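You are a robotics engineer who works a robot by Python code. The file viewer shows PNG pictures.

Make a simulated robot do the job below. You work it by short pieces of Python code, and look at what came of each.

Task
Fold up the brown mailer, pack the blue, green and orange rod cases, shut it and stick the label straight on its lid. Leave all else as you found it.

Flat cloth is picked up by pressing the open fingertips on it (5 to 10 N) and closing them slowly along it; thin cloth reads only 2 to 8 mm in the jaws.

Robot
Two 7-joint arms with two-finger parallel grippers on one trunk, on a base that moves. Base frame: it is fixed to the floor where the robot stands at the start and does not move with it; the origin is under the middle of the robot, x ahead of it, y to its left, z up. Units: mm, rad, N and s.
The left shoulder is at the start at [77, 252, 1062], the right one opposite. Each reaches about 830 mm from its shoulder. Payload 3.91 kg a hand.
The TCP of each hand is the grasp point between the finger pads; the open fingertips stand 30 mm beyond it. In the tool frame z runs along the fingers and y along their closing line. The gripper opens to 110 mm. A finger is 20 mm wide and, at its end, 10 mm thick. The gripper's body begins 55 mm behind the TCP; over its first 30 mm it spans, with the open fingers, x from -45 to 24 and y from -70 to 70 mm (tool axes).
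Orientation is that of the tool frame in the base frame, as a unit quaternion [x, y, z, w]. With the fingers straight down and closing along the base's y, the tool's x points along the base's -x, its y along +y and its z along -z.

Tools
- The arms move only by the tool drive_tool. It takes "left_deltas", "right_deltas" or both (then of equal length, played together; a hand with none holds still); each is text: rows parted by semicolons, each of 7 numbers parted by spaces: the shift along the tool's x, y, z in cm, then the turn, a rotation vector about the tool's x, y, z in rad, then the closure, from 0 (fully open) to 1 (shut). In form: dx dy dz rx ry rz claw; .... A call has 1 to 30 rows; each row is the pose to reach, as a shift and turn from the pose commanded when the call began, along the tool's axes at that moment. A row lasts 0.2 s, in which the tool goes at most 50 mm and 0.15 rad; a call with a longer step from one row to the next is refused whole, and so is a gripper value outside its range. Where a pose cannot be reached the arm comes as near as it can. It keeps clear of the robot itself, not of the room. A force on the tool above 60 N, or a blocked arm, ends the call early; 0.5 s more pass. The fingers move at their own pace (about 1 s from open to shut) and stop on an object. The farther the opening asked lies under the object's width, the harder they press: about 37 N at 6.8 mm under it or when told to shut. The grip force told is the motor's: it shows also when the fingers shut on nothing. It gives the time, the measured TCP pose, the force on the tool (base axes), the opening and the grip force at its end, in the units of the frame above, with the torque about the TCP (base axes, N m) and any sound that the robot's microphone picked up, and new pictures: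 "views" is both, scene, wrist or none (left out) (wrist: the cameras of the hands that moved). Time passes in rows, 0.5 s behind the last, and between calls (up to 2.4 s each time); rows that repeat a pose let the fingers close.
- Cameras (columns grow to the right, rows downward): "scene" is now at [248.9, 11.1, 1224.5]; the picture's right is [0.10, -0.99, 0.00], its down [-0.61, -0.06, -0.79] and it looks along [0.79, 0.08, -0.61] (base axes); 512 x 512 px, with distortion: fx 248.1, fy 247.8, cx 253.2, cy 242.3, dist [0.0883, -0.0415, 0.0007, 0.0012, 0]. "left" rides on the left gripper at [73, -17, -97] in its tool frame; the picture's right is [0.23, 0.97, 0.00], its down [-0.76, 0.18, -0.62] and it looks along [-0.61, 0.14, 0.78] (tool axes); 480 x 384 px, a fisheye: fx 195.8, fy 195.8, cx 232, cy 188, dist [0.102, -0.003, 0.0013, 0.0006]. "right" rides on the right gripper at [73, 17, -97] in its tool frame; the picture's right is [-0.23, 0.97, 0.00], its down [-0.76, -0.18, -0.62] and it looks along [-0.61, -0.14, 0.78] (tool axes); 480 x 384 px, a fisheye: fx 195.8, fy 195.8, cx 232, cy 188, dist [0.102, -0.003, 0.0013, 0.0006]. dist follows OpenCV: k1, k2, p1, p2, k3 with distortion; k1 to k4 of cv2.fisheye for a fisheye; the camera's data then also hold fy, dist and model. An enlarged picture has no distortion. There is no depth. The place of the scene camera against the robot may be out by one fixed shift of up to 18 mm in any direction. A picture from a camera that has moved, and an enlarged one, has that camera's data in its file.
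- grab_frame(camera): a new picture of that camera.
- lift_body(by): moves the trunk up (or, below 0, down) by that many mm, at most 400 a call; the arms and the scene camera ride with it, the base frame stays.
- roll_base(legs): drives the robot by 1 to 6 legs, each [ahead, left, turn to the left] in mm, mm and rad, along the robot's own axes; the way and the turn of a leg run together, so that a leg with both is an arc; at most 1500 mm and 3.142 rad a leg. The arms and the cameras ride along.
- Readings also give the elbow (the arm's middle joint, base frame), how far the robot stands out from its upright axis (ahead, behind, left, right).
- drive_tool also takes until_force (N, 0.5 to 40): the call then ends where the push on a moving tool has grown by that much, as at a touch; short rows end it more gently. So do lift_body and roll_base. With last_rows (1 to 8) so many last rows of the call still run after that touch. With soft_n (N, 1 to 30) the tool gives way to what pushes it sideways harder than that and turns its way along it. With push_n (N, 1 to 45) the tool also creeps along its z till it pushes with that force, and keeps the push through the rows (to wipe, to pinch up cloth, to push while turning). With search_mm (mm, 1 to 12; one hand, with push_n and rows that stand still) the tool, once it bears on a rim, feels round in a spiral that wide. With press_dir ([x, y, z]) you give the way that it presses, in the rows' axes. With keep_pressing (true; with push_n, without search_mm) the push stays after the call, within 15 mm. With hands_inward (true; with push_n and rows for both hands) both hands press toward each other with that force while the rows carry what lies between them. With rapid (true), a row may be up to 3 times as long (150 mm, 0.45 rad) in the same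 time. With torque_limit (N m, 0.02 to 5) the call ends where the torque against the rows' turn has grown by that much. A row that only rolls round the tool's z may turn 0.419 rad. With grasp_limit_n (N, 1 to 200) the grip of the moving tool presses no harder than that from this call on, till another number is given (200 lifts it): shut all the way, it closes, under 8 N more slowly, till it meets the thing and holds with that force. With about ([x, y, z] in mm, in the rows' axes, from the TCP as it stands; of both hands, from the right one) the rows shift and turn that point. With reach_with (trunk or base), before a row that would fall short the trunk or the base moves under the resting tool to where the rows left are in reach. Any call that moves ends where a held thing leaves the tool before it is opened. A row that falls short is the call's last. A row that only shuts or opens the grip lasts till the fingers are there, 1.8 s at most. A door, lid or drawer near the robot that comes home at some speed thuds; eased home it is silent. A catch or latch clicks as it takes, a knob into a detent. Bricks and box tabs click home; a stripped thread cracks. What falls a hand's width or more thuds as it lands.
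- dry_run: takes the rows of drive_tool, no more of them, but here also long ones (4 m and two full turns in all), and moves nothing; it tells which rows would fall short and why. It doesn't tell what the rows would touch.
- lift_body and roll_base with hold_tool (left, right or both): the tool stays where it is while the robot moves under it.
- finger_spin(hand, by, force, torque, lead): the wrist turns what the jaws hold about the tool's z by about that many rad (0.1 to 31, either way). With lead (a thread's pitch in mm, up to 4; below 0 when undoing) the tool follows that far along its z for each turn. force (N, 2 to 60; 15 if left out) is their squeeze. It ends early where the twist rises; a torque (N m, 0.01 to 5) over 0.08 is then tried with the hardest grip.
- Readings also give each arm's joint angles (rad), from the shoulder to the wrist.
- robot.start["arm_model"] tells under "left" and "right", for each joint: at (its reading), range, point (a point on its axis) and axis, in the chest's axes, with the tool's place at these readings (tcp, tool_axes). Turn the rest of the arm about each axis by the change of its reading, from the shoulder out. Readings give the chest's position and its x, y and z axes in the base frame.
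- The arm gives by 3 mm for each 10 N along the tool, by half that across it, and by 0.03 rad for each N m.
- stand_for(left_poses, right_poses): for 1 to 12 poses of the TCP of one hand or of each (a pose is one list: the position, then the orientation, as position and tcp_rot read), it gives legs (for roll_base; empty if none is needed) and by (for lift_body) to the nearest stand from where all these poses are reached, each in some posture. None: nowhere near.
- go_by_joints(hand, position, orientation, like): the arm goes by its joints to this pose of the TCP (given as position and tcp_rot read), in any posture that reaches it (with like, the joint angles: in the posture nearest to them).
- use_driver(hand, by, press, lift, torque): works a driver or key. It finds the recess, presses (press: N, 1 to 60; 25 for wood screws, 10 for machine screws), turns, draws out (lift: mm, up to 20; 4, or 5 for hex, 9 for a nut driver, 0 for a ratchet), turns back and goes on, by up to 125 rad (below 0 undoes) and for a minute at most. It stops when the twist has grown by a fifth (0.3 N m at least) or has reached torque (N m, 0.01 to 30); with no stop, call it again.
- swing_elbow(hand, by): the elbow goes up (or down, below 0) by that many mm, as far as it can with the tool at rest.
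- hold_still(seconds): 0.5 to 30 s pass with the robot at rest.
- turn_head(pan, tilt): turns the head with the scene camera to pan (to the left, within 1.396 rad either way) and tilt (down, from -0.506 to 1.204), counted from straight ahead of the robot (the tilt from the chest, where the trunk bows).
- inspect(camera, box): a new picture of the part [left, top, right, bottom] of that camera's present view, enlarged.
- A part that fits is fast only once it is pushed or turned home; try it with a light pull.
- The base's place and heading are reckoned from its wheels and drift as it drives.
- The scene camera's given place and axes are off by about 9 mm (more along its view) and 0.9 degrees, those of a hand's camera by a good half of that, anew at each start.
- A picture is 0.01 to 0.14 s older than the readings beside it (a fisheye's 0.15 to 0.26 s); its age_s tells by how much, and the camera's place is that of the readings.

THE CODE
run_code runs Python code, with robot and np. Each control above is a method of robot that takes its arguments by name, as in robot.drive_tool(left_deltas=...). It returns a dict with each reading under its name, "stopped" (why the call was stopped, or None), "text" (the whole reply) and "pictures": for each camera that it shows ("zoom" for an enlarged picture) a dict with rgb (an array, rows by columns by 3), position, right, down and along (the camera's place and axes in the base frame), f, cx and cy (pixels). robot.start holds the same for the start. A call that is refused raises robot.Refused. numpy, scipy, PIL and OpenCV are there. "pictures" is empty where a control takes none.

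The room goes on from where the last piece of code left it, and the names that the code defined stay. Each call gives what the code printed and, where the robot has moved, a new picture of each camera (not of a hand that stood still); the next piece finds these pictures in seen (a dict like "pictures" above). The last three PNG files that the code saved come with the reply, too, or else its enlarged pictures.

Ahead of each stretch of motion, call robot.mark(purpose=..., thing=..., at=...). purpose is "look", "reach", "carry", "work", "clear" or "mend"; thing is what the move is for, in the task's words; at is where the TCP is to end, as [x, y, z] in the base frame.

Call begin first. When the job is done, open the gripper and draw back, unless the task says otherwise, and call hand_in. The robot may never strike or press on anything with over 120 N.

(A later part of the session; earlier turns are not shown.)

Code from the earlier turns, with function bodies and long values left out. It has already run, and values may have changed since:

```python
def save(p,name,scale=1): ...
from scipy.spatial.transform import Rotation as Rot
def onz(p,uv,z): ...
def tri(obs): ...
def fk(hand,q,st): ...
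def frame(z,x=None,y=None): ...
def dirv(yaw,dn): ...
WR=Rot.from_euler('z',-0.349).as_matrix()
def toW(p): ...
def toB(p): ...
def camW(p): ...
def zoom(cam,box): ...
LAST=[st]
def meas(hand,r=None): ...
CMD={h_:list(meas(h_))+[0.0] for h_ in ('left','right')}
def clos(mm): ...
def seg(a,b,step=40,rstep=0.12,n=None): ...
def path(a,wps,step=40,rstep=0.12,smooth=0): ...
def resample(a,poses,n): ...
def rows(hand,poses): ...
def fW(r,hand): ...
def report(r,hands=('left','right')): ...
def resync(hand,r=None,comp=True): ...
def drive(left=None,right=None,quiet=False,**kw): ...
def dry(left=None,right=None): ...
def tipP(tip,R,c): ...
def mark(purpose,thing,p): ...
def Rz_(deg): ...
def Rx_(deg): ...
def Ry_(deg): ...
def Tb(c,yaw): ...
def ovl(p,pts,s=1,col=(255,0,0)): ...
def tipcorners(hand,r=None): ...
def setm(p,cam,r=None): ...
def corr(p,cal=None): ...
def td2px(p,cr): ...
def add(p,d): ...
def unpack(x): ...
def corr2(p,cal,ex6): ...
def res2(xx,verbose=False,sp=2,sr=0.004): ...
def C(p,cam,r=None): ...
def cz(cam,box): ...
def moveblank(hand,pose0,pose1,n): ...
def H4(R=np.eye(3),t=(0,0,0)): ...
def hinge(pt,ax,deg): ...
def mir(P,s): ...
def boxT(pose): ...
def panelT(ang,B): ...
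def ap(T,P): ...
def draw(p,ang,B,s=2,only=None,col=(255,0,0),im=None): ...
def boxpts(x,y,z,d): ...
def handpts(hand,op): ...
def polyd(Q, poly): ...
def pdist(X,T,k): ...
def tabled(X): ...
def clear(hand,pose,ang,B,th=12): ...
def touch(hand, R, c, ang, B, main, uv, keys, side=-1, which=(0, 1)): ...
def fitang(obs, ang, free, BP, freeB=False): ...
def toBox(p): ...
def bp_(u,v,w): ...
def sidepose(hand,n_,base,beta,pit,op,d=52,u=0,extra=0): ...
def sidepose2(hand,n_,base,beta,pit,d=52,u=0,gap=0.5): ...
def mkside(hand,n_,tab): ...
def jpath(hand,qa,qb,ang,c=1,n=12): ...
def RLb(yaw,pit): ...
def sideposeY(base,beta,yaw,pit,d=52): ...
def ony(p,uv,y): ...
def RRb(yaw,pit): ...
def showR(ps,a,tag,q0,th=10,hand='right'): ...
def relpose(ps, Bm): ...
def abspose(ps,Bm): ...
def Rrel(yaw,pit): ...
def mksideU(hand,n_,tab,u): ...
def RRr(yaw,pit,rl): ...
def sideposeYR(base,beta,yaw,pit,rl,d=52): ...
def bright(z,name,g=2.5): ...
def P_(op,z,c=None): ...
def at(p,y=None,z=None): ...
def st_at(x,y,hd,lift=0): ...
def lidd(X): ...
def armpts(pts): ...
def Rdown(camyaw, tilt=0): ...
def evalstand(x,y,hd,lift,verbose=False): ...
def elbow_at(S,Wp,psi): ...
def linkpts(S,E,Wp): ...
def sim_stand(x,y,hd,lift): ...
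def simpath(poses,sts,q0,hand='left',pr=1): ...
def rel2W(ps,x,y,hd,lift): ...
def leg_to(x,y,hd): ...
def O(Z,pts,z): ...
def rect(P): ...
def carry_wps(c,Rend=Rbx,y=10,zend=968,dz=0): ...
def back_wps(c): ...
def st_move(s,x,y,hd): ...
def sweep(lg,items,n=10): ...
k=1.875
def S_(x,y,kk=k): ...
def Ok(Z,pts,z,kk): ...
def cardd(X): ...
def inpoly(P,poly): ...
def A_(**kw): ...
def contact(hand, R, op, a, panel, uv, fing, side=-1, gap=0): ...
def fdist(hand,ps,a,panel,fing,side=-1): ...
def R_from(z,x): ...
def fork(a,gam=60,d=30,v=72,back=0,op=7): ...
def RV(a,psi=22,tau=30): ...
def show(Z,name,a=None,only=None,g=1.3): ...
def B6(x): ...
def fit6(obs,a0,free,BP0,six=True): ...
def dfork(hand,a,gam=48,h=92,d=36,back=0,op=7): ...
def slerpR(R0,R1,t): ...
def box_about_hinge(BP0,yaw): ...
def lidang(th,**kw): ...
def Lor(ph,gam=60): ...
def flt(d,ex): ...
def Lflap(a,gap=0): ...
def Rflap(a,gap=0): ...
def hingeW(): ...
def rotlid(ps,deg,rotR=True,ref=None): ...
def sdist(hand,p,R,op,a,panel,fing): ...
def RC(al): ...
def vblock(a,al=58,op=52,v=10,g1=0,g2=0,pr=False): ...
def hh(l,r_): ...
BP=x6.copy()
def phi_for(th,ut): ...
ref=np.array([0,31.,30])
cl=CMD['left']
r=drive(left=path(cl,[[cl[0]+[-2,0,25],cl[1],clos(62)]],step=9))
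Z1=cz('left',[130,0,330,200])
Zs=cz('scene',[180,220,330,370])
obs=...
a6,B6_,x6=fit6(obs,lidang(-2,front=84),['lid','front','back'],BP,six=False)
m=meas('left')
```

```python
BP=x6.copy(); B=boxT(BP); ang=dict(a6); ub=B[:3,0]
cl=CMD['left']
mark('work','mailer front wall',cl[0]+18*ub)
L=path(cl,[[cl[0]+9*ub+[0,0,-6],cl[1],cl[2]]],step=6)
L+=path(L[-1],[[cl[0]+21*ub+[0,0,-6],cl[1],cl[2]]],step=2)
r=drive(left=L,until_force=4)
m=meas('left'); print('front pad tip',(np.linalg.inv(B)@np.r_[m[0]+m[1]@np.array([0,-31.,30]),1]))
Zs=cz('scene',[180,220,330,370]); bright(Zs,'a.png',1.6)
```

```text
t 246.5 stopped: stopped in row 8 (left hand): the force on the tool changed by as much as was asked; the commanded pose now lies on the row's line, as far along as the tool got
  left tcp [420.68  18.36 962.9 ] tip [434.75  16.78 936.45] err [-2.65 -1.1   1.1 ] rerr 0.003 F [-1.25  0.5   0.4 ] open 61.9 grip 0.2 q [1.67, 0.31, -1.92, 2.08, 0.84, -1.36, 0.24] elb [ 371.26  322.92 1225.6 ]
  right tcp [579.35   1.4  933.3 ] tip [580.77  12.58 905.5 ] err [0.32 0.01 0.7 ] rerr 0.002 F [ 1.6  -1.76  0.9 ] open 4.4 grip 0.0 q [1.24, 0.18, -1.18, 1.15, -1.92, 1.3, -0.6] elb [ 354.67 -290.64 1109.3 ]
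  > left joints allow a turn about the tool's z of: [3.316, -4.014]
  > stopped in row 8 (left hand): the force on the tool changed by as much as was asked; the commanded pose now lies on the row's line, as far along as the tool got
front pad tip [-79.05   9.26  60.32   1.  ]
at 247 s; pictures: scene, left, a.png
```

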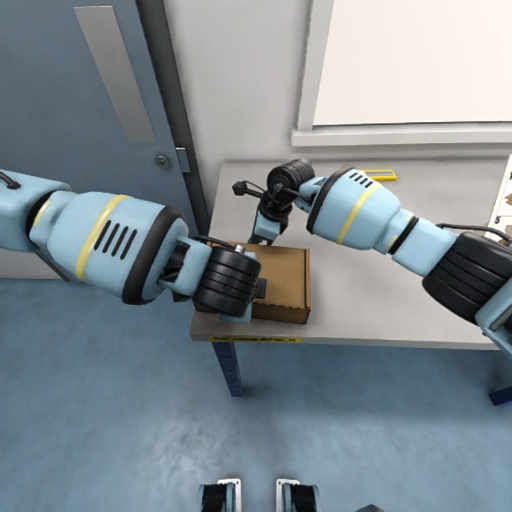

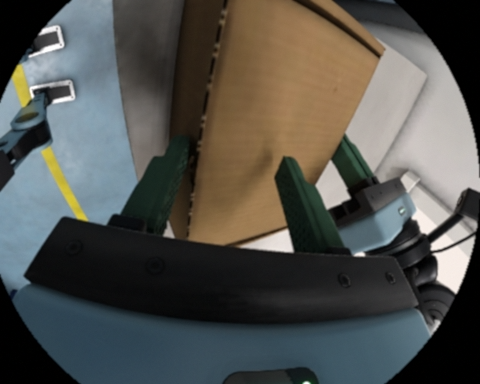

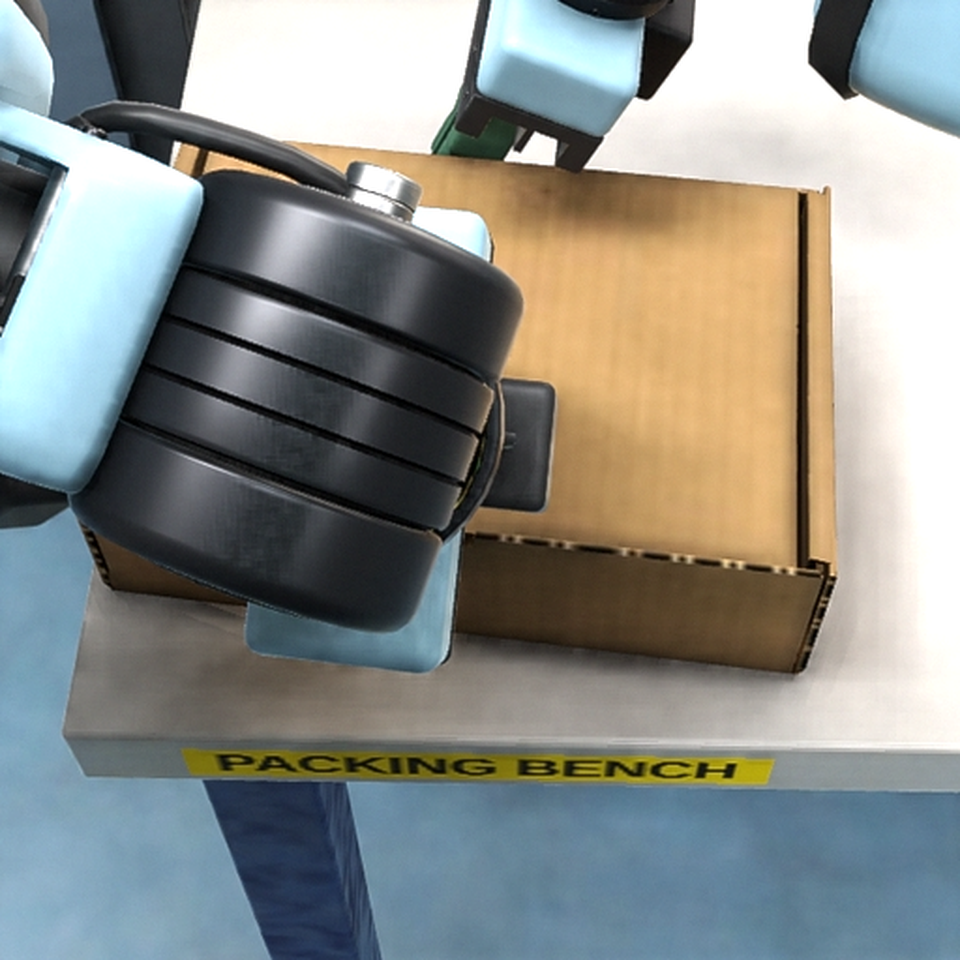

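```python
def RH(az,pitch=0,cam='left'):
    az_,p_=np.radians([az,pitch]); z=np.array([np.cos(az_)*np.cos(p_),np.sin(az_)*np.cos(p_),-np.sin(p_)]); x=np.array([-np.sin(az_),np.cos(az_),0])*(1 if cam=='left' else -1)
    return R_from(z,x)
cl=CMD['left']; cr=CMD['right']; cl[2]=clos(62)
Rl=Rdown(174); lend=[np.array([385,150,1060.]),Rl,clos(36)]
L=path(cl,[[cl[0]+[-16,2,14],cl[1],clos(62)],[np.array([392,70,1030.]),slerpR(cl[1],Rl,0.4),clos(50)],lend],step=30,rstep=0.145,smooth=1)
rend=tipP([452,-55,1025],RH(35,12),clos(30))
Rw=[[cr[0]+[10,-3,8],cr[1],cr[2]],[np.array([585,-25,1020.]),cr[1],clos(10)],[np.array([520,-70,1040.]),slerpR(cr[1],rend[1],0.45),clos(20)],rend]
Rr_=path(cr,Rw,step=34,rstep=0.145,smooth=1)
print(len(L),len(Rr_))
for i,ps in enumerate(Rr_): print(ps[0].round(),clear('right',ps,ang,B,th=14),hh(L[min(i,len(L)-1)],ps),clear('left',L[min(i,len(L)-1)],ang,B,th=12))
o=simpath(Rr_,LAST[0],LAST[0]['right_joint angles'],hand='right',pr=2)
dry(left=L,right=Rr_)
```

```text
13 15
[586.  -3. 945.] {'f-:back': 8, 'f-:lid': 8} 76.0 {'f-:front': 8}
[588.  -9. 967.] {} 90.0 {}
[586. -17. 994.] {} 97.0 {}
[ 582.  -25. 1014.] {} 103.0 {}
[ 572.  -34. 1024.] {} 111.0 {}
[ 559.  -43. 1028.] {} 109.0 {}
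[ 546.  -52. 1032.] {} 105.0 {}
[ 533.  -61. 1036.] {} 96.0 {}
[ 519.  -68. 1039.] {} 88.0 {}
[ 505.  -70. 1039.] {} 85.0 {}
[ 489.  -71. 1037.] {} 87.0 {}
[ 474.  -71. 1036.] {} 100.0 {}
[ 459.  -71. 1034.] {} 125.0 {}
[ 443.  -72. 1033.] {} 130.0 {}
[ 428.  -72. 1031.] {} 148.0 {}
0 [586.  -3. 945.] [ 1.44  0.22 -1.49  1.14 -1.63  1.13 -0.58] err 0 card 305 lid 188 elb [ 373. -301. 1162.]
2 [586. -17. 994.] [ 1.54  0.28 -1.52  1.23 -1.55  1.17 -0.54] err 0 card 301 lid 236 elb [ 377. -321. 1194.]
4 [ 572.  -34. 1024.] [ 1.58  0.4  -1.52  1.46 -1.65  1.13 -0.45] err 0 card 293 lid 263 elb [ 370. -360. 1209.]
6 [ 546.  -52. 1032.] [ 1.58  0.55 -1.57  1.77 -1.94  1.02 -0.31] err 0 card 292 lid 260 elb [ 352. -407. 1212.]
8 [ 519.  -68. 1039.] [ 1.52  0.68 -1.56  2.02 -2.3   0.99 -0.2 ] err 0 card 296 lid 250 elb [ 329. -443. 1197.]
10 [ 489.  -71. 1037.] [ 1.05  0.69 -1.18  2.21 -2.69  1.12 -0.42] err 0 card 291 lid 227 elb [ 278. -449. 1091.]
12 [ 459.  -71. 1034.] [ 0.15 -0.06 -0.28  2.32 -2.86  1.22 -1.7 ] err 3 card 411 lid 206 elb [  81. -235.  922.]
14 [ 428.  -72. 1031.] [-0.07 -0.09 -0.26  2.36 -2.73  0.91 -2.06] err 0 card 418 lid 200 elb [   7. -224.  925.]
DRY: right hand would fall short: row 13, 14, 15 (row 13: joint 5 at its end (1 is at the shoulder); short by 15.0 mm and 0.122 rad; another posture of the arm reaches the last pose; with reach_with the robot looks for a place from which the rows are in reach)
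at 247 s; pictures: scene
```

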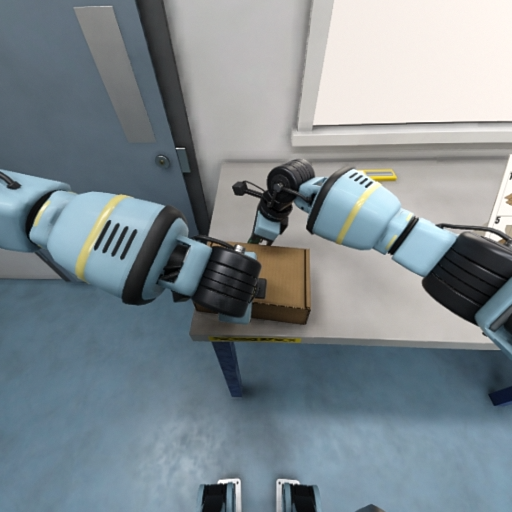

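```python
sF=st_move(LAST[0],80,-980,0); sS=st_move(LAST[0],-20,-60,0)
for az in (35,50):
  for cam in('left','right'):
    for nm,s_,ps in(('fetch',sF,tipP([722,-925,939],RH(az+4.5,0,cam),0)),('stick',sS,tipP([445,-35,946],RH(az-6,9,cam),0)),('trip',LAST[0],tipP([452,-55,1025],RH(az,12,cam),0))):
        seen_=[]
        for q0 in([0.9,0.8,-1.1,2.0,0.3,-0.8,-1.5],[0.9,0.8,-1.1,2.0,0.3,-0.8,1.5],[0.9,0.8,-1.1,2.0,-2.6,0.8,1.5],[0.9,0.8,-1.1,2.0,-2.6,0.8,-1.5],[0.9,0.8,-1.1,2.0,-1.2,-0.6,0]):
            o=simpath([ps],s_,q0,hand='right',pr=0)[0]
            if o[1]<1.5: seen_.append((o[0].round(1).tolist(),o[4][3].round().tolist()))
        print(az,cam,nm); [print('     ',x) for x in seen_[:4]]
```

```text
35 left fetch
      ([1.1, 0.2, -1.5, 1.0, -1.5, -0.4, -2.1], [357.0, -1271.0, 1059.0])
      ([0.9, 0.2, -1.1, 1.0, 1.1, 0.2, 1.2], [322.0, -1255.0, 1016.0])
      ([1.0, 0.2, -1.2, 1.0, -1.8, -0.3, -2.1], [335.0, -1264.0, 1031.0])
      ([1.0, 0.2, -1.3, 1.0, -1.8, -0.3, -2.1], [337.0, -1265.0, 1034.0])
35 left stick
      ([1.4, 0.3, -2.2, 1.9, -0.6, -1.3, -2.6], [292.0, -397.0, 1147.0])
      ([0.2, 0.1, -0.6, 1.9, -0.3, -0.5, 1.9], [15.0, -325.0, 921.0])
      ([-0.0, -0.3, -0.3, 1.9, -2.8, 0.5, -2.2], [-42.0, -211.0, 936.0])
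      ([-0.0, -0.3, -0.3, 1.9, -2.8, 0.5, -2.2], [-42.0, -211.0, 936.0])
35 left trip
      ([1.7, 0.7, -2.3, 2.4, -0.5, -1.2, -2.7], [333.0, -443.0, 1219.0])
      ([0.1, 0.3, -0.5, 2.4, 0.2, -0.8, 1.7], [59.0, -348.0, 931.0])
      ([-0.1, -0.1, -0.3, 2.4, -2.7, 0.9, -2.1], [8.0, -225.0, 925.0])
      ([-0.1, -0.1, -0.3, 2.4, -2.7, 0.9, -2.1], [8.0, -224.0, 925.0])
35 right fetch
      ([0.8, 0.1, -0.9, 1.0, 0.6, 0.1, -1.6], [309.0, -1244.0, 1003.0])
      ([1.1, 0.2, -1.5, 1.0, -1.6, -0.4, 1.0], [355.0, -1271.0, 1057.0])
      ([1.0, 0.2, -1.4, 1.0, -1.6, -0.3, 1.1], [346.0, -1269.0, 1045.0])
      ([0.8, 0.1, -0.8, 1.0, -0.2, 0.1, -0.9], [297.0, -1230.0, 993.0])
35 right stick
      ([0.4, 0.3, -0.9, 1.9, -0.6, -0.6, -0.6], [83.0, -394.0, 945.0])
      ([0.7, 0.5, -1.3, 1.9, -0.7, -0.8, -0.2], [163.0, -434.0, 998.0])
      ([-0.0, -0.3, -0.3, 1.9, -2.8, 0.5, 0.9], [-43.0, -207.0, 937.0])
      ([0.6, 0.4, -1.2, 1.9, -0.7, -0.8, -0.3], [139.0, -427.0, 980.0])
35 right trip
      ([0.3, 0.6, -0.7, 2.4, -0.1, -0.8, -1.0], [115.0, -420.0, 966.0])
      ([0.8, 0.8, -1.3, 2.4, -0.4, -0.9, -0.3], [214.0, -481.0, 1058.0])
      ([-0.1, -0.1, -0.2, 2.4, -2.7, 0.9, 1.1], [6.0, -220.0, 926.0])
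      ([0.7, 0.8, -1.2, 2.4, -0.4, -0.9, -0.4], [201.0, -477.0, 1044.0])
50 left fetch
      ([1.3, 0.2, -1.9, 0.8, -2.0, -0.6, -1.3], [385.0, -1261.0, 1103.0])
      ([1.2, 0.2, -1.6, 0.8, 0.7, 0.5, 2.0], [371.0, -1265.0, 1079.0])
      ([1.3, 0.2, -1.8, 0.8, -2.1, -0.6, -1.3], [384.0, -1261.0, 1102.0])
      ([1.3, 0.2, -1.8, 0.8, -2.1, -0.6, -1.3], [384.0, -1261.0, 1102.0])
50 left stick
      ([1.4, 0.5, -2.1, 1.9, -0.8, -0.9, -2.6], [274.0, -445.0, 1147.0])
      ([0.3, 0.3, -0.7, 1.9, 0.4, -0.4, 1.6], [61.0, -390.0, 938.0])
      ([0.2, 0.1, -0.4, 1.9, -2.5, 0.5, -2.2], [16.0, -317.0, 921.0])
      ([0.2, 0.1, -0.4, 1.9, -2.4, 0.6, -2.2], [15.0, -315.0, 921.0])
50 left trip
      ([1.7, 0.8, -2.2, 2.3, -0.7, -0.7, -2.7], [297.0, -489.0, 1221.0])
      ([0.2, 0.6, -0.5, 2.3, 0.6, -0.6, 1.5], [109.0, -426.0, 968.0])
      ([0.1, 0.3, -0.3, 2.3, -2.4, 0.9, -2.0], [68.0, -343.0, 930.0])
      ([0.1, 0.3, -0.3, 2.3, -2.3, 0.9, -2.0], [67.0, -338.0, 929.0])
50 right fetch
      ([1.1, 0.2, -1.3, 0.8, 0.3, 0.4, -0.9], [356.0, -1261.0, 1056.0])
      ([1.3, 0.2, -1.9, 0.8, -2.0, -0.6, 1.9], [385.0, -1260.0, 1104.0])
      ([1.3, 0.2, -1.8, 0.8, -2.1, -0.6, 1.9], [385.0, -1261.0, 1103.0])
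      ([1.0, 0.1, -1.1, 0.8, -0.2, 0.4, -0.6], [341.0, -1251.0, 1036.0])
50 right stick
      ([0.4, 0.4, -0.8, 1.9, 0.1, -0.4, -1.2], [89.0, -420.0, 955.0])
      ([0.8, 0.6, -1.4, 1.9, -0.6, -0.5, -0.1], [174.0, -469.0, 1026.0])
      ([0.1, 0.0, -0.4, 1.9, -2.4, 0.6, 0.9], [8.0, -299.0, 920.0])
      ([0.8, 0.6, -1.3, 1.9, -0.6, -0.5, -0.2], [162.0, -465.0, 1015.0])
50 right trip
      ([0.5, 0.8, -0.8, 2.3, 0.3, -0.5, -1.1], [154.0, -479.0, 1020.0])
      ([0.9, 0.9, -1.4, 2.3, -0.3, -0.5, -0.3], [216.0, -511.0, 1101.0])
      ([0.1, 0.2, -0.2, 2.3, -2.3, 0.9, 1.1], [60.0, -316.0, 924.0])
      ([0.9, 0.9, -1.3, 2.3, -0.2, -0.5, -0.4], [212.0, -510.0, 1095.0])
at 247 s; pictures: none, as the robot has not moved
```

```python
rend=tipP([452,-70,1030],RH(28,14,'right'),clos(30))
rup=[np.array([585,-40,1035.]),cr[1],clos(10)]
P1=path(cr,[[cr[0]+[10,-3,8],cr[1],cr[2]],rup],step=38,smooth=1)
qa=simpath(P1,LAST[0],LAST[0]['right_joint angles'],hand='right',pr=0)[-1][0]
qb=simpath([rend],LAST[0],[1.2,0.9,-1.6,2.4,-0.7,-1.0,0.0],hand='right',pr=1)[0][0]
def fkW(hand,q,st): o=fk(hand,q,st); return toW(o[0]),WR.T@o[1]
ts=np.linspace(0,1,200); F=[fkW('right',qa+(qb-qa)*t,LAST[0]) for t in ts]
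print([f[0].round().tolist() for f in F[::25]])
P2=[];last=rup
for t,(p_,R_) in zip(ts,F):
    pl=rup[0]+(rend[0]-rup[0])*t+np.array([0,-45,35])*np.sin(np.pi*t)
    c_=[pl,R_,clos(10+20*t)]
    if np.linalg.norm(Rot.from_matrix(last[1].T@R_).as_rotvec())>0.132 : P2.append(c_); last=c_
P2.append(rend); Rr_=P1+P2; print(len(P1),len(P2))
for i,ps in enumerate(Rr_): print(ps[0].round(),ps[1][:,2].round(2),clear('right',ps,ang,B,th=20),hh(L[min(i,len(L)-1)],ps))
o=simpath(Rr_,LAST[0],LAST[0]['right_joint angles'],hand='right',pr=2)
dry(left=L,right=Rr_)
```

```text
0 [ 426.  -84. 1037.] [ 0.74  0.77 -1.25  2.41 -0.36 -1.06 -0.38] err 0 card 327 lid 213 elb [ 208. -471. 1044.]
[[585.0, -40.0, 1035.0], [546.0, 15.0, 1029.0], [511.0, 51.0, 1044.0], [487.0, 65.0, 1068.0], [476.0, 58.0, 1090.0], [472.0, 35.0, 1099.0], [467.0, -0.0, 1092.0], [454.0, -41.0, 1069.0]]
4 20
[586.  -4. 946.] [ 0.05  0.37 -0.93] {'f-:back': 8, 'f-:lid': 8} 76.0
[588. -14. 972.] [ 0.05  0.37 -0.93] {'f-:back': 16, 'f-:lid': 16} 93.0
[ 586.  -27. 1004.] [ 0.05  0.37 -0.93] {} 100.0
[ 585.  -40. 1035.] [ 0.05  0.37 -0.93] {} 115.0
[ 577.  -49. 1041.] [ 0.03  0.5  -0.87] {} 136.0
[ 569.  -58. 1046.] [ 0.01  0.61 -0.79] {} 147.0
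[ 561.  -67. 1051.] [-0.    0.71 -0.7 ] {} 165.0
[ 553.  -75. 1056.] [-0.   0.8 -0.6] {} 176.0
[ 545.  -83. 1060.] [ 0.01  0.87 -0.5 ] {} 176.0
[ 537.  -90. 1064.] [ 0.03  0.92 -0.39] {} 180.0
[ 529.  -96. 1067.] [ 0.06  0.96 -0.28] {} 183.0
[ 521. -100. 1069.] [ 0.11  0.98 -0.18] {} 184.0
[ 513. -104. 1071.] [ 0.17  0.98 -0.1 ] {} 189.0
[ 505. -107. 1071.] [ 0.24  0.97 -0.02] {} 187.0
[ 497. -109. 1071.] [0.32 0.95 0.04] {} 184.0
[ 489. -109. 1070.] [0.4  0.91 0.08] {} 183.0
[ 481. -108. 1067.] [0.48 0.87 0.1 ] {} 180.0
[ 473. -107. 1065.] [0.56 0.82 0.1 ] {} 178.0
[ 465. -104. 1061.] [0.64 0.77 0.08] {} 176.0
[ 457. -101. 1057.] [0.71 0.71 0.04] {} 173.0
[ 449.  -97. 1052.] [ 0.77  0.64 -0.01] {} 170.0
[ 441.  -93. 1047.] [ 0.81  0.58 -0.08] {} 168.0
[ 433.  -88. 1042.] [ 0.84  0.51 -0.17] {} 166.0
[ 426.  -84. 1037.] [ 0.86  0.46 -0.24] {} 164.0
0 [586.  -4. 946.] [ 1.44  0.23 -1.49  1.14 -1.63  1.14 -0.57] err 0 card 304 lid 189 elb [ 373. -302. 1163.]
2 [ 586.  -27. 1004.] [ 1.56  0.31 -1.52  1.25 -1.53  1.18 -0.54] err 0 card 298 lid 246 elb [ 377. -331. 1200.]
4 [ 577.  -49. 1041.] [ 1.56  0.44 -1.46  1.37 -1.41  1.15 -0.57] err 0 card 282 lid 273 elb [ 366. -373. 1207.]
6 [ 561.  -67. 1051.] [ 1.43  0.58 -1.32  1.47 -1.26  1.05 -0.66] err 0 card 254 lid 265 elb [ 340. -417. 1175.]
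8 [ 545.  -83. 1060.] [ 1.27  0.68 -1.18  1.55 -1.09  0.95 -0.72] err 0 card 232 lid 256 elb [ 309. -447. 1142.]
10 [ 529.  -96. 1067.] [ 1.08  0.75 -1.04  1.63 -0.93  0.83 -0.75] err 0 card 219 lid 248 elb [ 275. -468. 1110.]
12 [ 513. -104. 1071.] [ 0.89  0.8  -0.91  1.74 -0.79  0.67 -0.74] err 0 card 220 lid 237 elb [ 238. -481. 1080.]
14 [ 497. -109. 1071.] [ 0.7   0.82 -0.82  1.87 -0.7   0.47 -0.7 ] err 0 card 238 lid 224 elb [ 202. -488. 1057.]
16 [ 481. -108. 1067.] [ 0.55  0.83 -0.77  2.01 -0.64  0.21 -0.64] err 0 card 269 lid 208 elb [ 171. -491. 1041.]
18 [ 465. -104. 1061.] [ 0.48  0.84 -0.82  2.15 -0.57 -0.11 -0.58] err 0 card 306 lid 195 elb [ 155. -493. 1034.]
20 [ 449.  -97. 1052.] [ 0.47  0.81 -0.89  2.28 -0.45 -0.45 -0.6 ] err 0 card 337 lid 194 elb [ 151. -486. 1025.]
22 [ 433.  -88. 1042.] [ 0.43  0.7  -0.91  2.38 -0.31 -0.82 -0.68] err 0 card 353 lid 206 elb [ 149. -457.  999.]
23 [ 426.  -84. 1037.] [ 0.38  0.62 -0.87  2.41 -0.25 -0.96 -0.76] err 0 card 361 lid 213 elb [ 141. -434.  981.]
DRY: every row is in reach
at 247 s; pictures: scene
```

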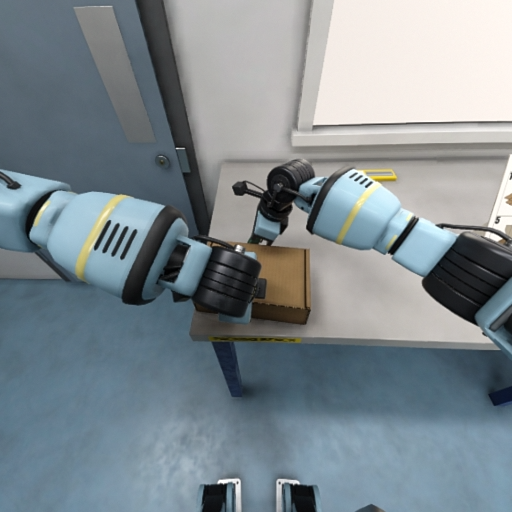

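```python
mark('clear','mailer',rend[0])
r=drive(left=L,right=Rr_)
Zs=cz('scene',[180,215,330,365]); bright(Zs,'a.png',1.5)
```

```text
t 252.0 stopped: None
  left tcp [ 385.49  151.34 1059.2 ] tip [ 385.42  151.4  1029.2 ] err [ 0.49  1.34 -0.8 ] rerr 0.004 F [-0.73 -0.05 -0.4 ] open 35.7 grip 0.1 q [1.65, 0.74, -1.51, 2.17, 1.54, -1.61, 1.3] elb [ 304.48  449.41 1237.1 ]
  right tcp [ 426.37  -82.36 1037.1 ] tip [ 452.13  -68.72 1030.02] err [ 0.07  1.3  -0.16] rerr 0.006 F [ 0.2  -0.25 -0.2 ] open 29.3 grip 0.0 q [0.82, 0.78, -1.35, 2.41, -0.39, -1.08, -0.3] elb [ 222.46 -471.55 1058.4 ]
  > left joints allow a turn about the tool's z of: [4.189, -1.571]
  > right joints allow a turn about the tool's z of: [3.491, -3.665]
at 252 s; pictures: scene, right, left, a.png
```

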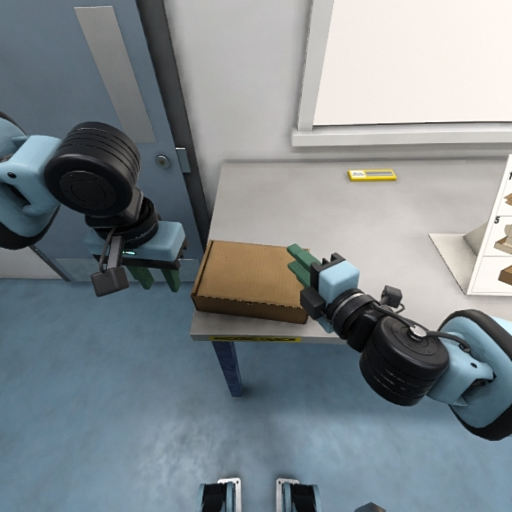

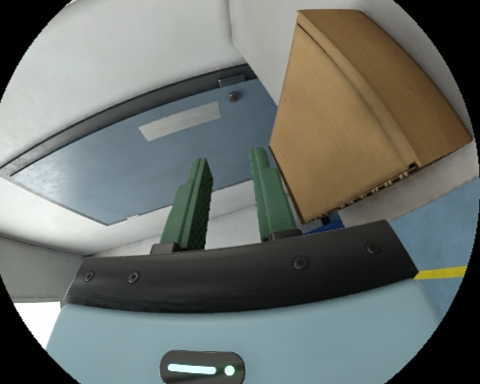

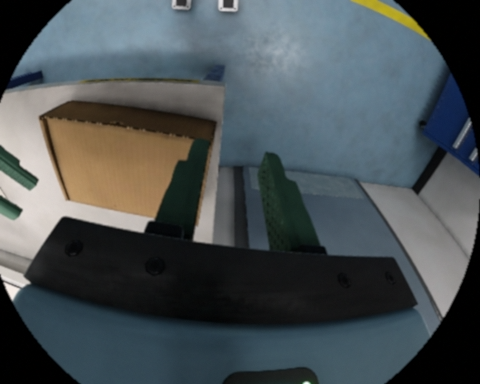

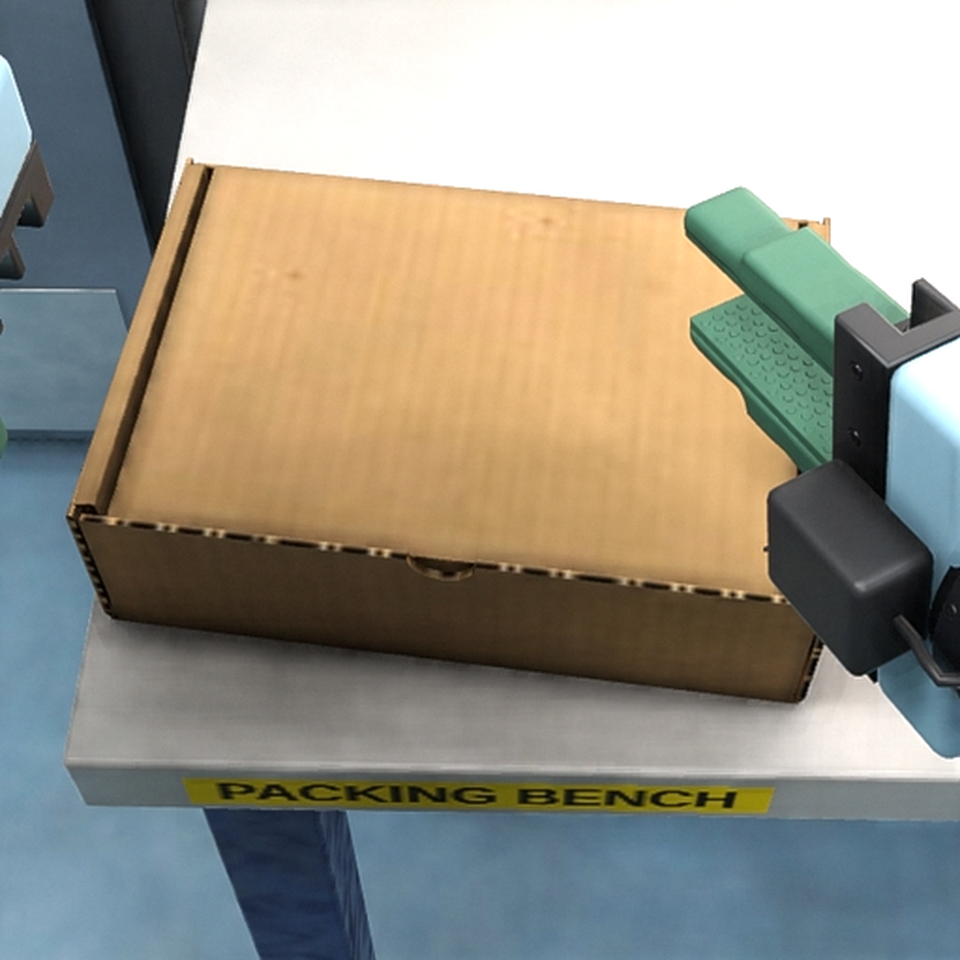

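```python
lg=leg_to(90,-985,0); print(lg)
mark('reach','label',[720,-910,939])
r=robot.roll_base(legs=[lg]); LAST[0]=r; print(r['stopped'],[l for l in r['text'].split('\n') if 'heard' in l])
b=r['robot x, y, heading']; print(toW([b[0],b[1],0]),np.degrees(b[2]+0.349))
for h_ in('left','right'): resync(h_); print(h_,meas(h_)[0],toW(r[h_+'_elbow']))
CMD['left'][2]=clos(36); CMD['right'][2]=clos(30)
Sa=C(r['pictures']['scene'],'scene'); save(Sa,'a.png',2)
```

```text
[40.32244924250551, -972.4726245352692, -0.01699999999999996]
None []
[  94.4  -994.89    0.  ] 1.1459155902616442
left [ 439.27 -829.6  1059.7 ] [ 357.76 -533.1  1238.4 ]
right [  481.71 -1064.66  1037.7 ] [  276.03 -1457.15  1056.3 ]
at 261 s; pictures: scene, right, left, a.png
```

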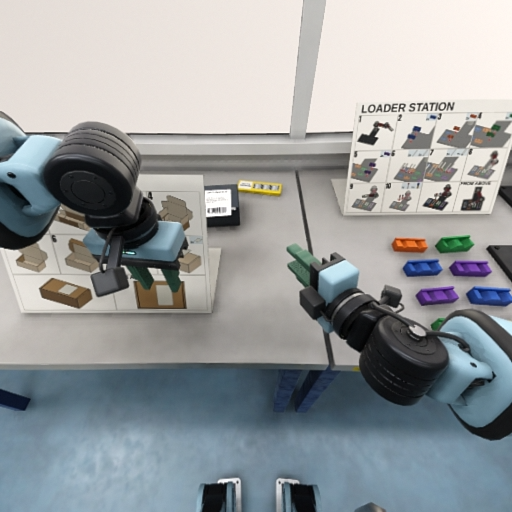

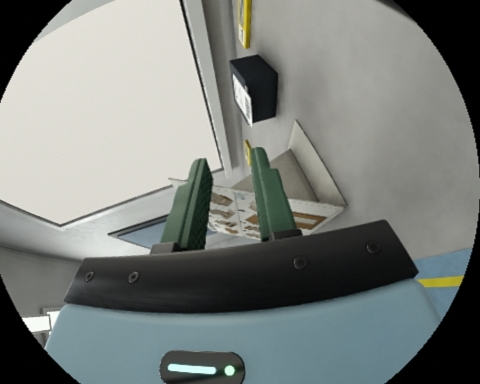

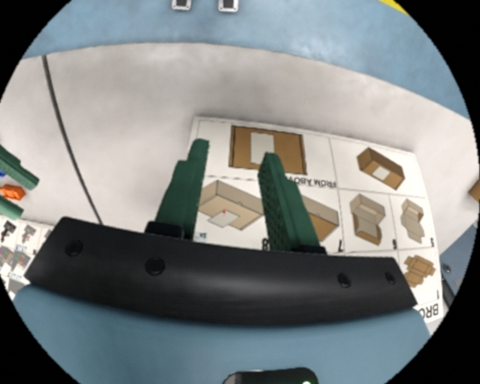

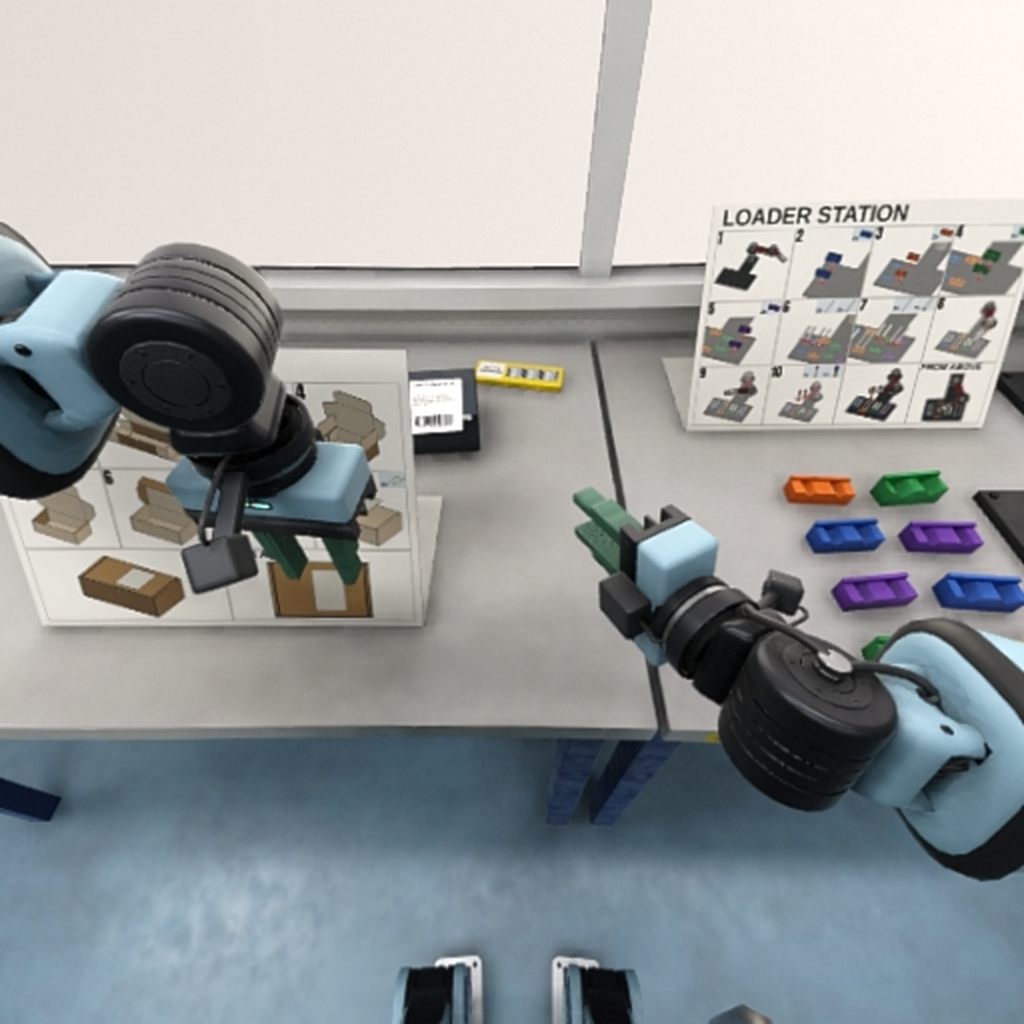

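```python
Zs=cz('scene',[190,170,255,235]); bright(Zs,'a.png',1.1)
Zr=cz('right',[210,45,295,130]); bright(Zr,'b.png',1.3)
print(Zs['rgb'].shape,Zr['rgb'].shape,Zs['position'],Zr['position'])
print('card BR',onz(Sa,(423/2,626/2),860),'base',onz(Sa,(443/2,497/2),860),'TR',onz(Sa,(406/2,350/2),1126),'BL',onz(Sa,(41/2,625/2),860))
print('parts',[onz(Sa,(x/2,y/2),870).round() for x,y in((785,490),(808,537),(835,592),(865,650))],'card2',onz(Sa,(687/2,430/2),860))
```

```text
(512, 512, 3) (480, 480, 3) [ 220.15 -993.42 1395.66] [  432.87 -1167.49  1041.67]
card BR [[ 472.15 -882.42  860.  ]] base [[ 663.95 -883.15  860.  ]] TR [[ 623.13 -882.94 1126.  ]] BL [[ 470.31 -452.09  860.  ]]
parts [array([[  676., -1347.,   870.]]), array([[  599., -1349.,   870.]]), array([[  523., -1351.,   870.]]), array([[  456., -1353.,   870.]])] card2 [[  805.68 -1248.88   860.  ]]
at 261 s; pictures: a.png, b.png
```

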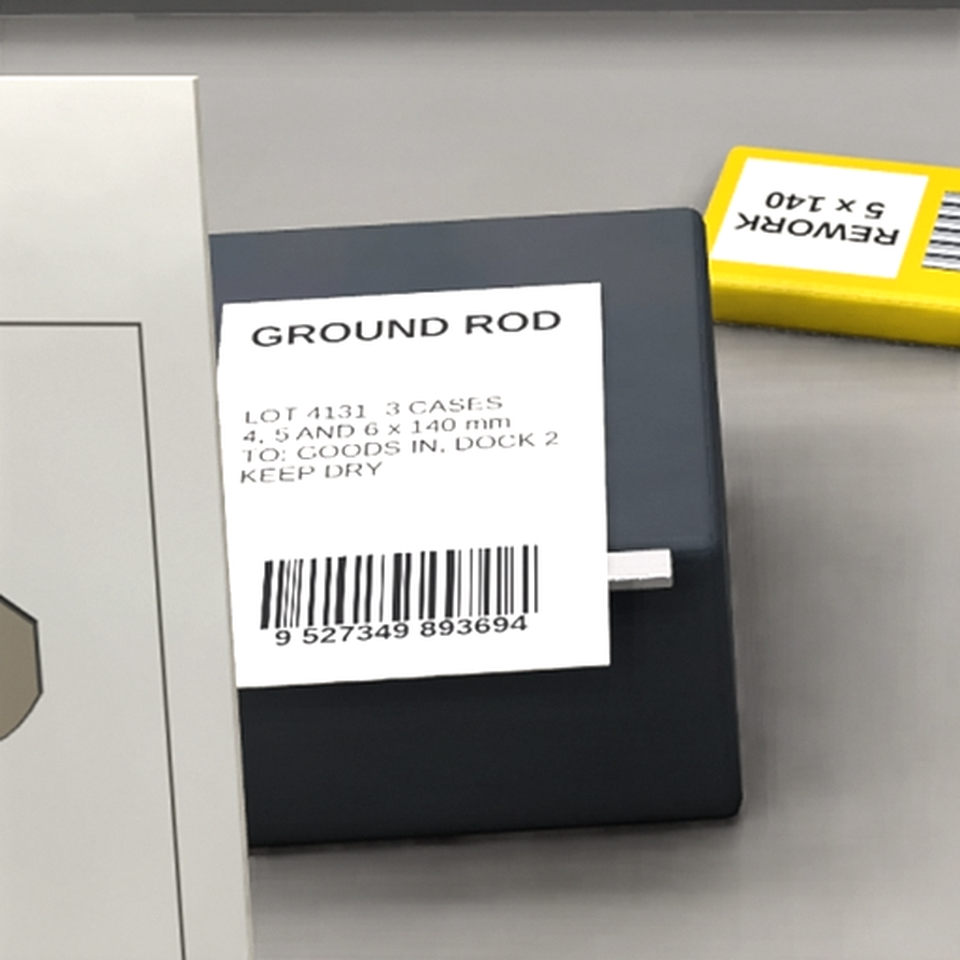

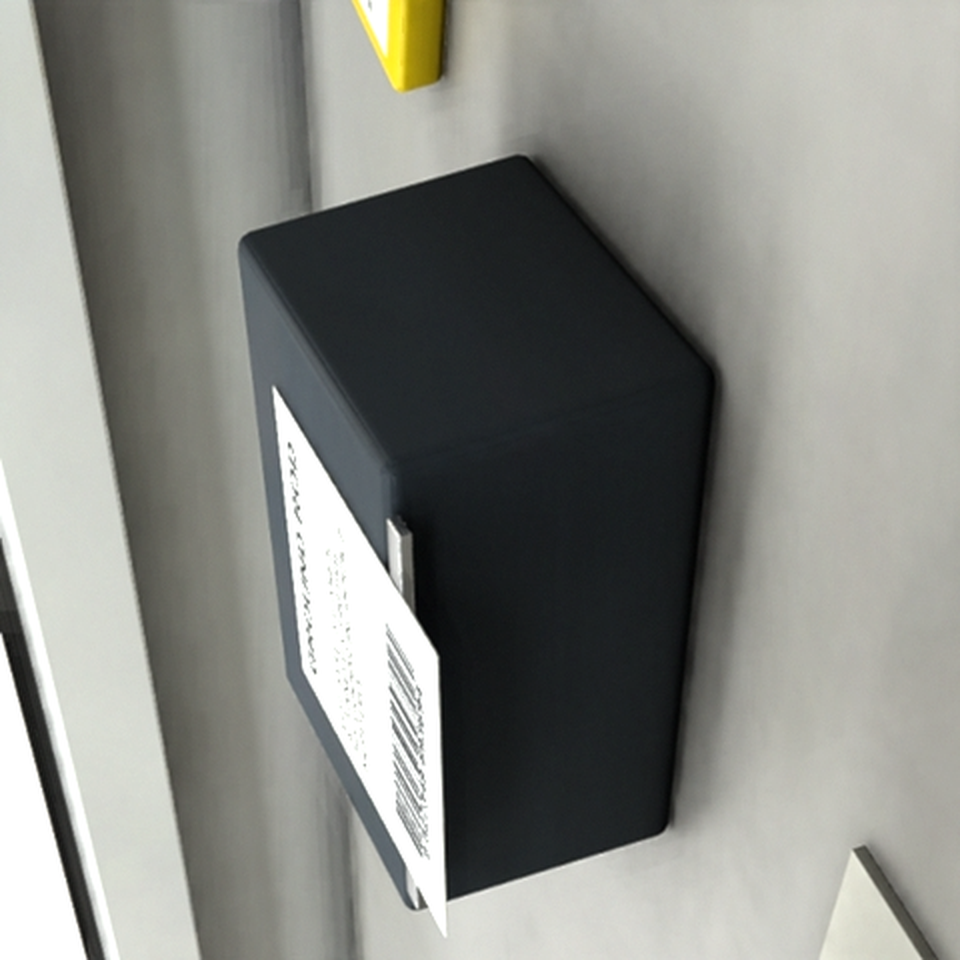

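```python
pr=[('far R',(601,283),(275,386)),('far L',(223,304),(302,672)),('near R',(610,665),(439,657)),('bar R',(671,580),(406,531)),('stand bot',(741,814),(714,372))]
TP={}
for n_,a_,b_ in pr:
    X,e=tri([(Zs,S_(*a_)),(Zr,S_(*b_,2))]); TP[n_]=X; print(n_,X,e)
zl=np.mean([TP[k_][2] for k_ in('far R','far L','near R')]); print(zl)
print('near L',onz(Zr,S_(447,936,2),zl), 'near edge',Ok(Zs,[(610,665),(238,687)],zl,k),'far',Ok(Zs,[(601,283),(223,304)],zl,k))
```

```text
far R [ 831.76 -899.24  934.74] [2.9, 2.9]
far L [ 823.57 -823.1   935.26] [2.7, 2.7]
near R [ 716.7  -911.56  935.32] [2.6, 2.6]
bar R [ 743.76 -920.55  932.55] [2.4, 2.4]
stand bot [ 752.1  -929.46  861.66] [2.6, 2.6]
935.1058414674958
near L [[ 703.18 -840.43  935.11]] near edge [[ 720.33 -912.39  935.11]
 [ 713.58 -844.4   935.11]] far [[ 835.26 -900.57  935.11]
 [ 827.63 -823.75  935.11]]
at 261 s; pictures: none, as the robot has not moved
```

```python
def cardd(X):
    X=np.atleast_2d(X); a=np.array([472,0,860.]); b=np.array([623,0,1126.]); e=b-a
    t=np.clip((X-a)@e/(e@e),0,1); d=X-a-t[:,None]*e; d[:,1]=np.maximum(X[:,1]+452,0)+np.maximum(-882.5-X[:,1],0); return np.linalg.norm(d,axis=1)
LY=5.7; la=np.array([np.cos(np.radians(LY)),np.sin(np.radians(LY)),0]); ll=np.array([-la[1],la[0],0])
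NR=np.array([718.,-912,935.]); Rlab=RH(LY+25,0,'right')
gtip=NR+26*ll+17*la; pre=tipP(gtip-42*Rlab[:,2]+[0,0,1],Rlab,clos(26))
cr=CMD['right']
Rr_=path(cr,[[pre[0]+[-62,-62,40],slerpR(cr[1],Rlab,0.6),clos(28)],pre],step=32,smooth=1)
for ps in Rr_+[tipP(gtip,Rlab,clos(26))]:
    H_=np.vstack(handpts('right',26))@ps[1].T+ps[0]; print(ps[0].round(),'card %.0f zmin %.0f'%(cardd(H_).min(),H_[:,2].min()))
o=simpath(Rr_,LAST[0],LAST[0]['right_joint angles'],hand='right',pr=2); dry(right=Rr_)
```

```text
[  503. -1051.  1027.] card 149 zmin 979
[  524. -1038.  1017.] card 131 zmin 967
[  545. -1024.  1007.] card 117 zmin 955
[  566. -1010.   997.] card 106 zmin 943
[ 587. -997.  986.] card 102 zmin 931
[ 607. -983.  976.] card 92 zmin 920
[ 624. -968.  966.] card 76 zmin 908
[ 639. -952.  956.] card 65 zmin 897
[ 655. -937.  946.] card 61 zmin 885
[ 670. -921.  936.] card 59 zmin 874
[ 707. -900.  935.] card 61 zmin 873
0 [  503. -1051.  1027.] [ 0.65  0.69 -1.15  2.31 -0.37 -0.97 -0.45] err 0 card 337 lid 1048 elb [  257. -1433.  1020.]
2 [  545. -1024.  1007.] [ 0.58  0.53 -1.03  2.1  -0.4  -0.79 -0.53] err 0 card 286 lid 1016 elb [  251. -1390.   989.]
4 [ 587. -997.  986.] [ 0.62  0.42 -1.03  1.87 -0.51 -0.65 -0.45] err 0 card 237 lid 984 elb [  268. -1355.   982.]
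6 [ 624. -968.  966.] [ 0.73  0.33 -1.12  1.64 -0.71 -0.57 -0.19] err 0 card 193 lid 951 elb [  298. -1325.   991.]
8 [ 655. -937.  946.] [ 0.85  0.23 -1.27  1.38 -0.97 -0.56  0.18] err 0 card 153 lid 919 elb [  331. -1291.  1008.]
9 [ 670. -921.  936.] [ 0.91  0.17 -1.34  1.23 -1.11 -0.56  0.38] err 0 card 136 lid 903 elb [  345. -1268.  1018.]
DRY: every row is in reach
at 261 s; pictures: scene
```

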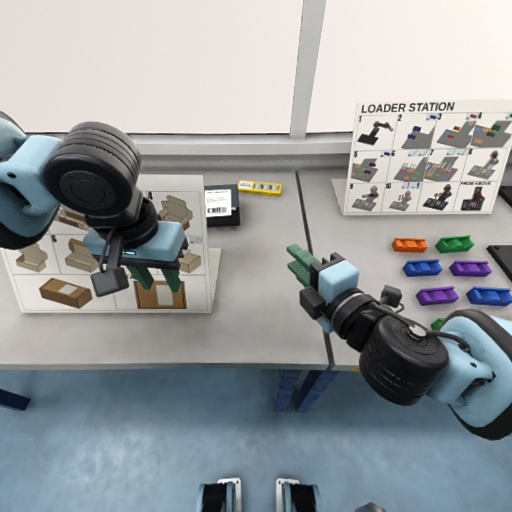

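```python
pre=tipP(gtip-55*Rlab[:,2]+[0,0,9],Rlab,clos(26))
Rr_=path(cr,[[pre[0]+[-55,-55,35],slerpR(cr[1],Rlab,0.6),clos(28)],pre],step=32,smooth=1)
r=drive(right=Rr_)
Zr=cz('right',[150,20,330,200]); bright(Zr,'b.png',1.3)
Zs=cz('scene',[190,170,290,270]); bright(Zs,'a.png',1.1)
```

```text
t 263.2 stopped: None
  left tcp [ 439.31 -830.01 1059.8 ] tip [ 439.19 -830.03 1029.8 ] err [ 0.04 -0.41  0.1 ] rerr 0.000 F [ 0.26  0.73 -1.5 ] open 35.7 grip 0.1 q [1.65, 0.74, -1.51, 2.17, 1.54, -1.61, 1.3] elb [ 357.76 -533.1  1238.4 ]
  right tcp [ 659.72 -927.73  945.  ] tip [ 685.51 -912.4   945.04] err [0.47 0.1  1.  ] rerr 0.005 F [ 0.04 -0.41  0.3 ] open 26.1 grip 0.1 q [0.82, 0.18, -1.21, 1.32, -1.09, -0.51, 0.24] elb [  323.68 -1277.85  1000.4 ]
  > right joints allow a turn about the tool's z of: [3.665, -4.014]
at 263 s; pictures: scene, right, b.png, a.png
```

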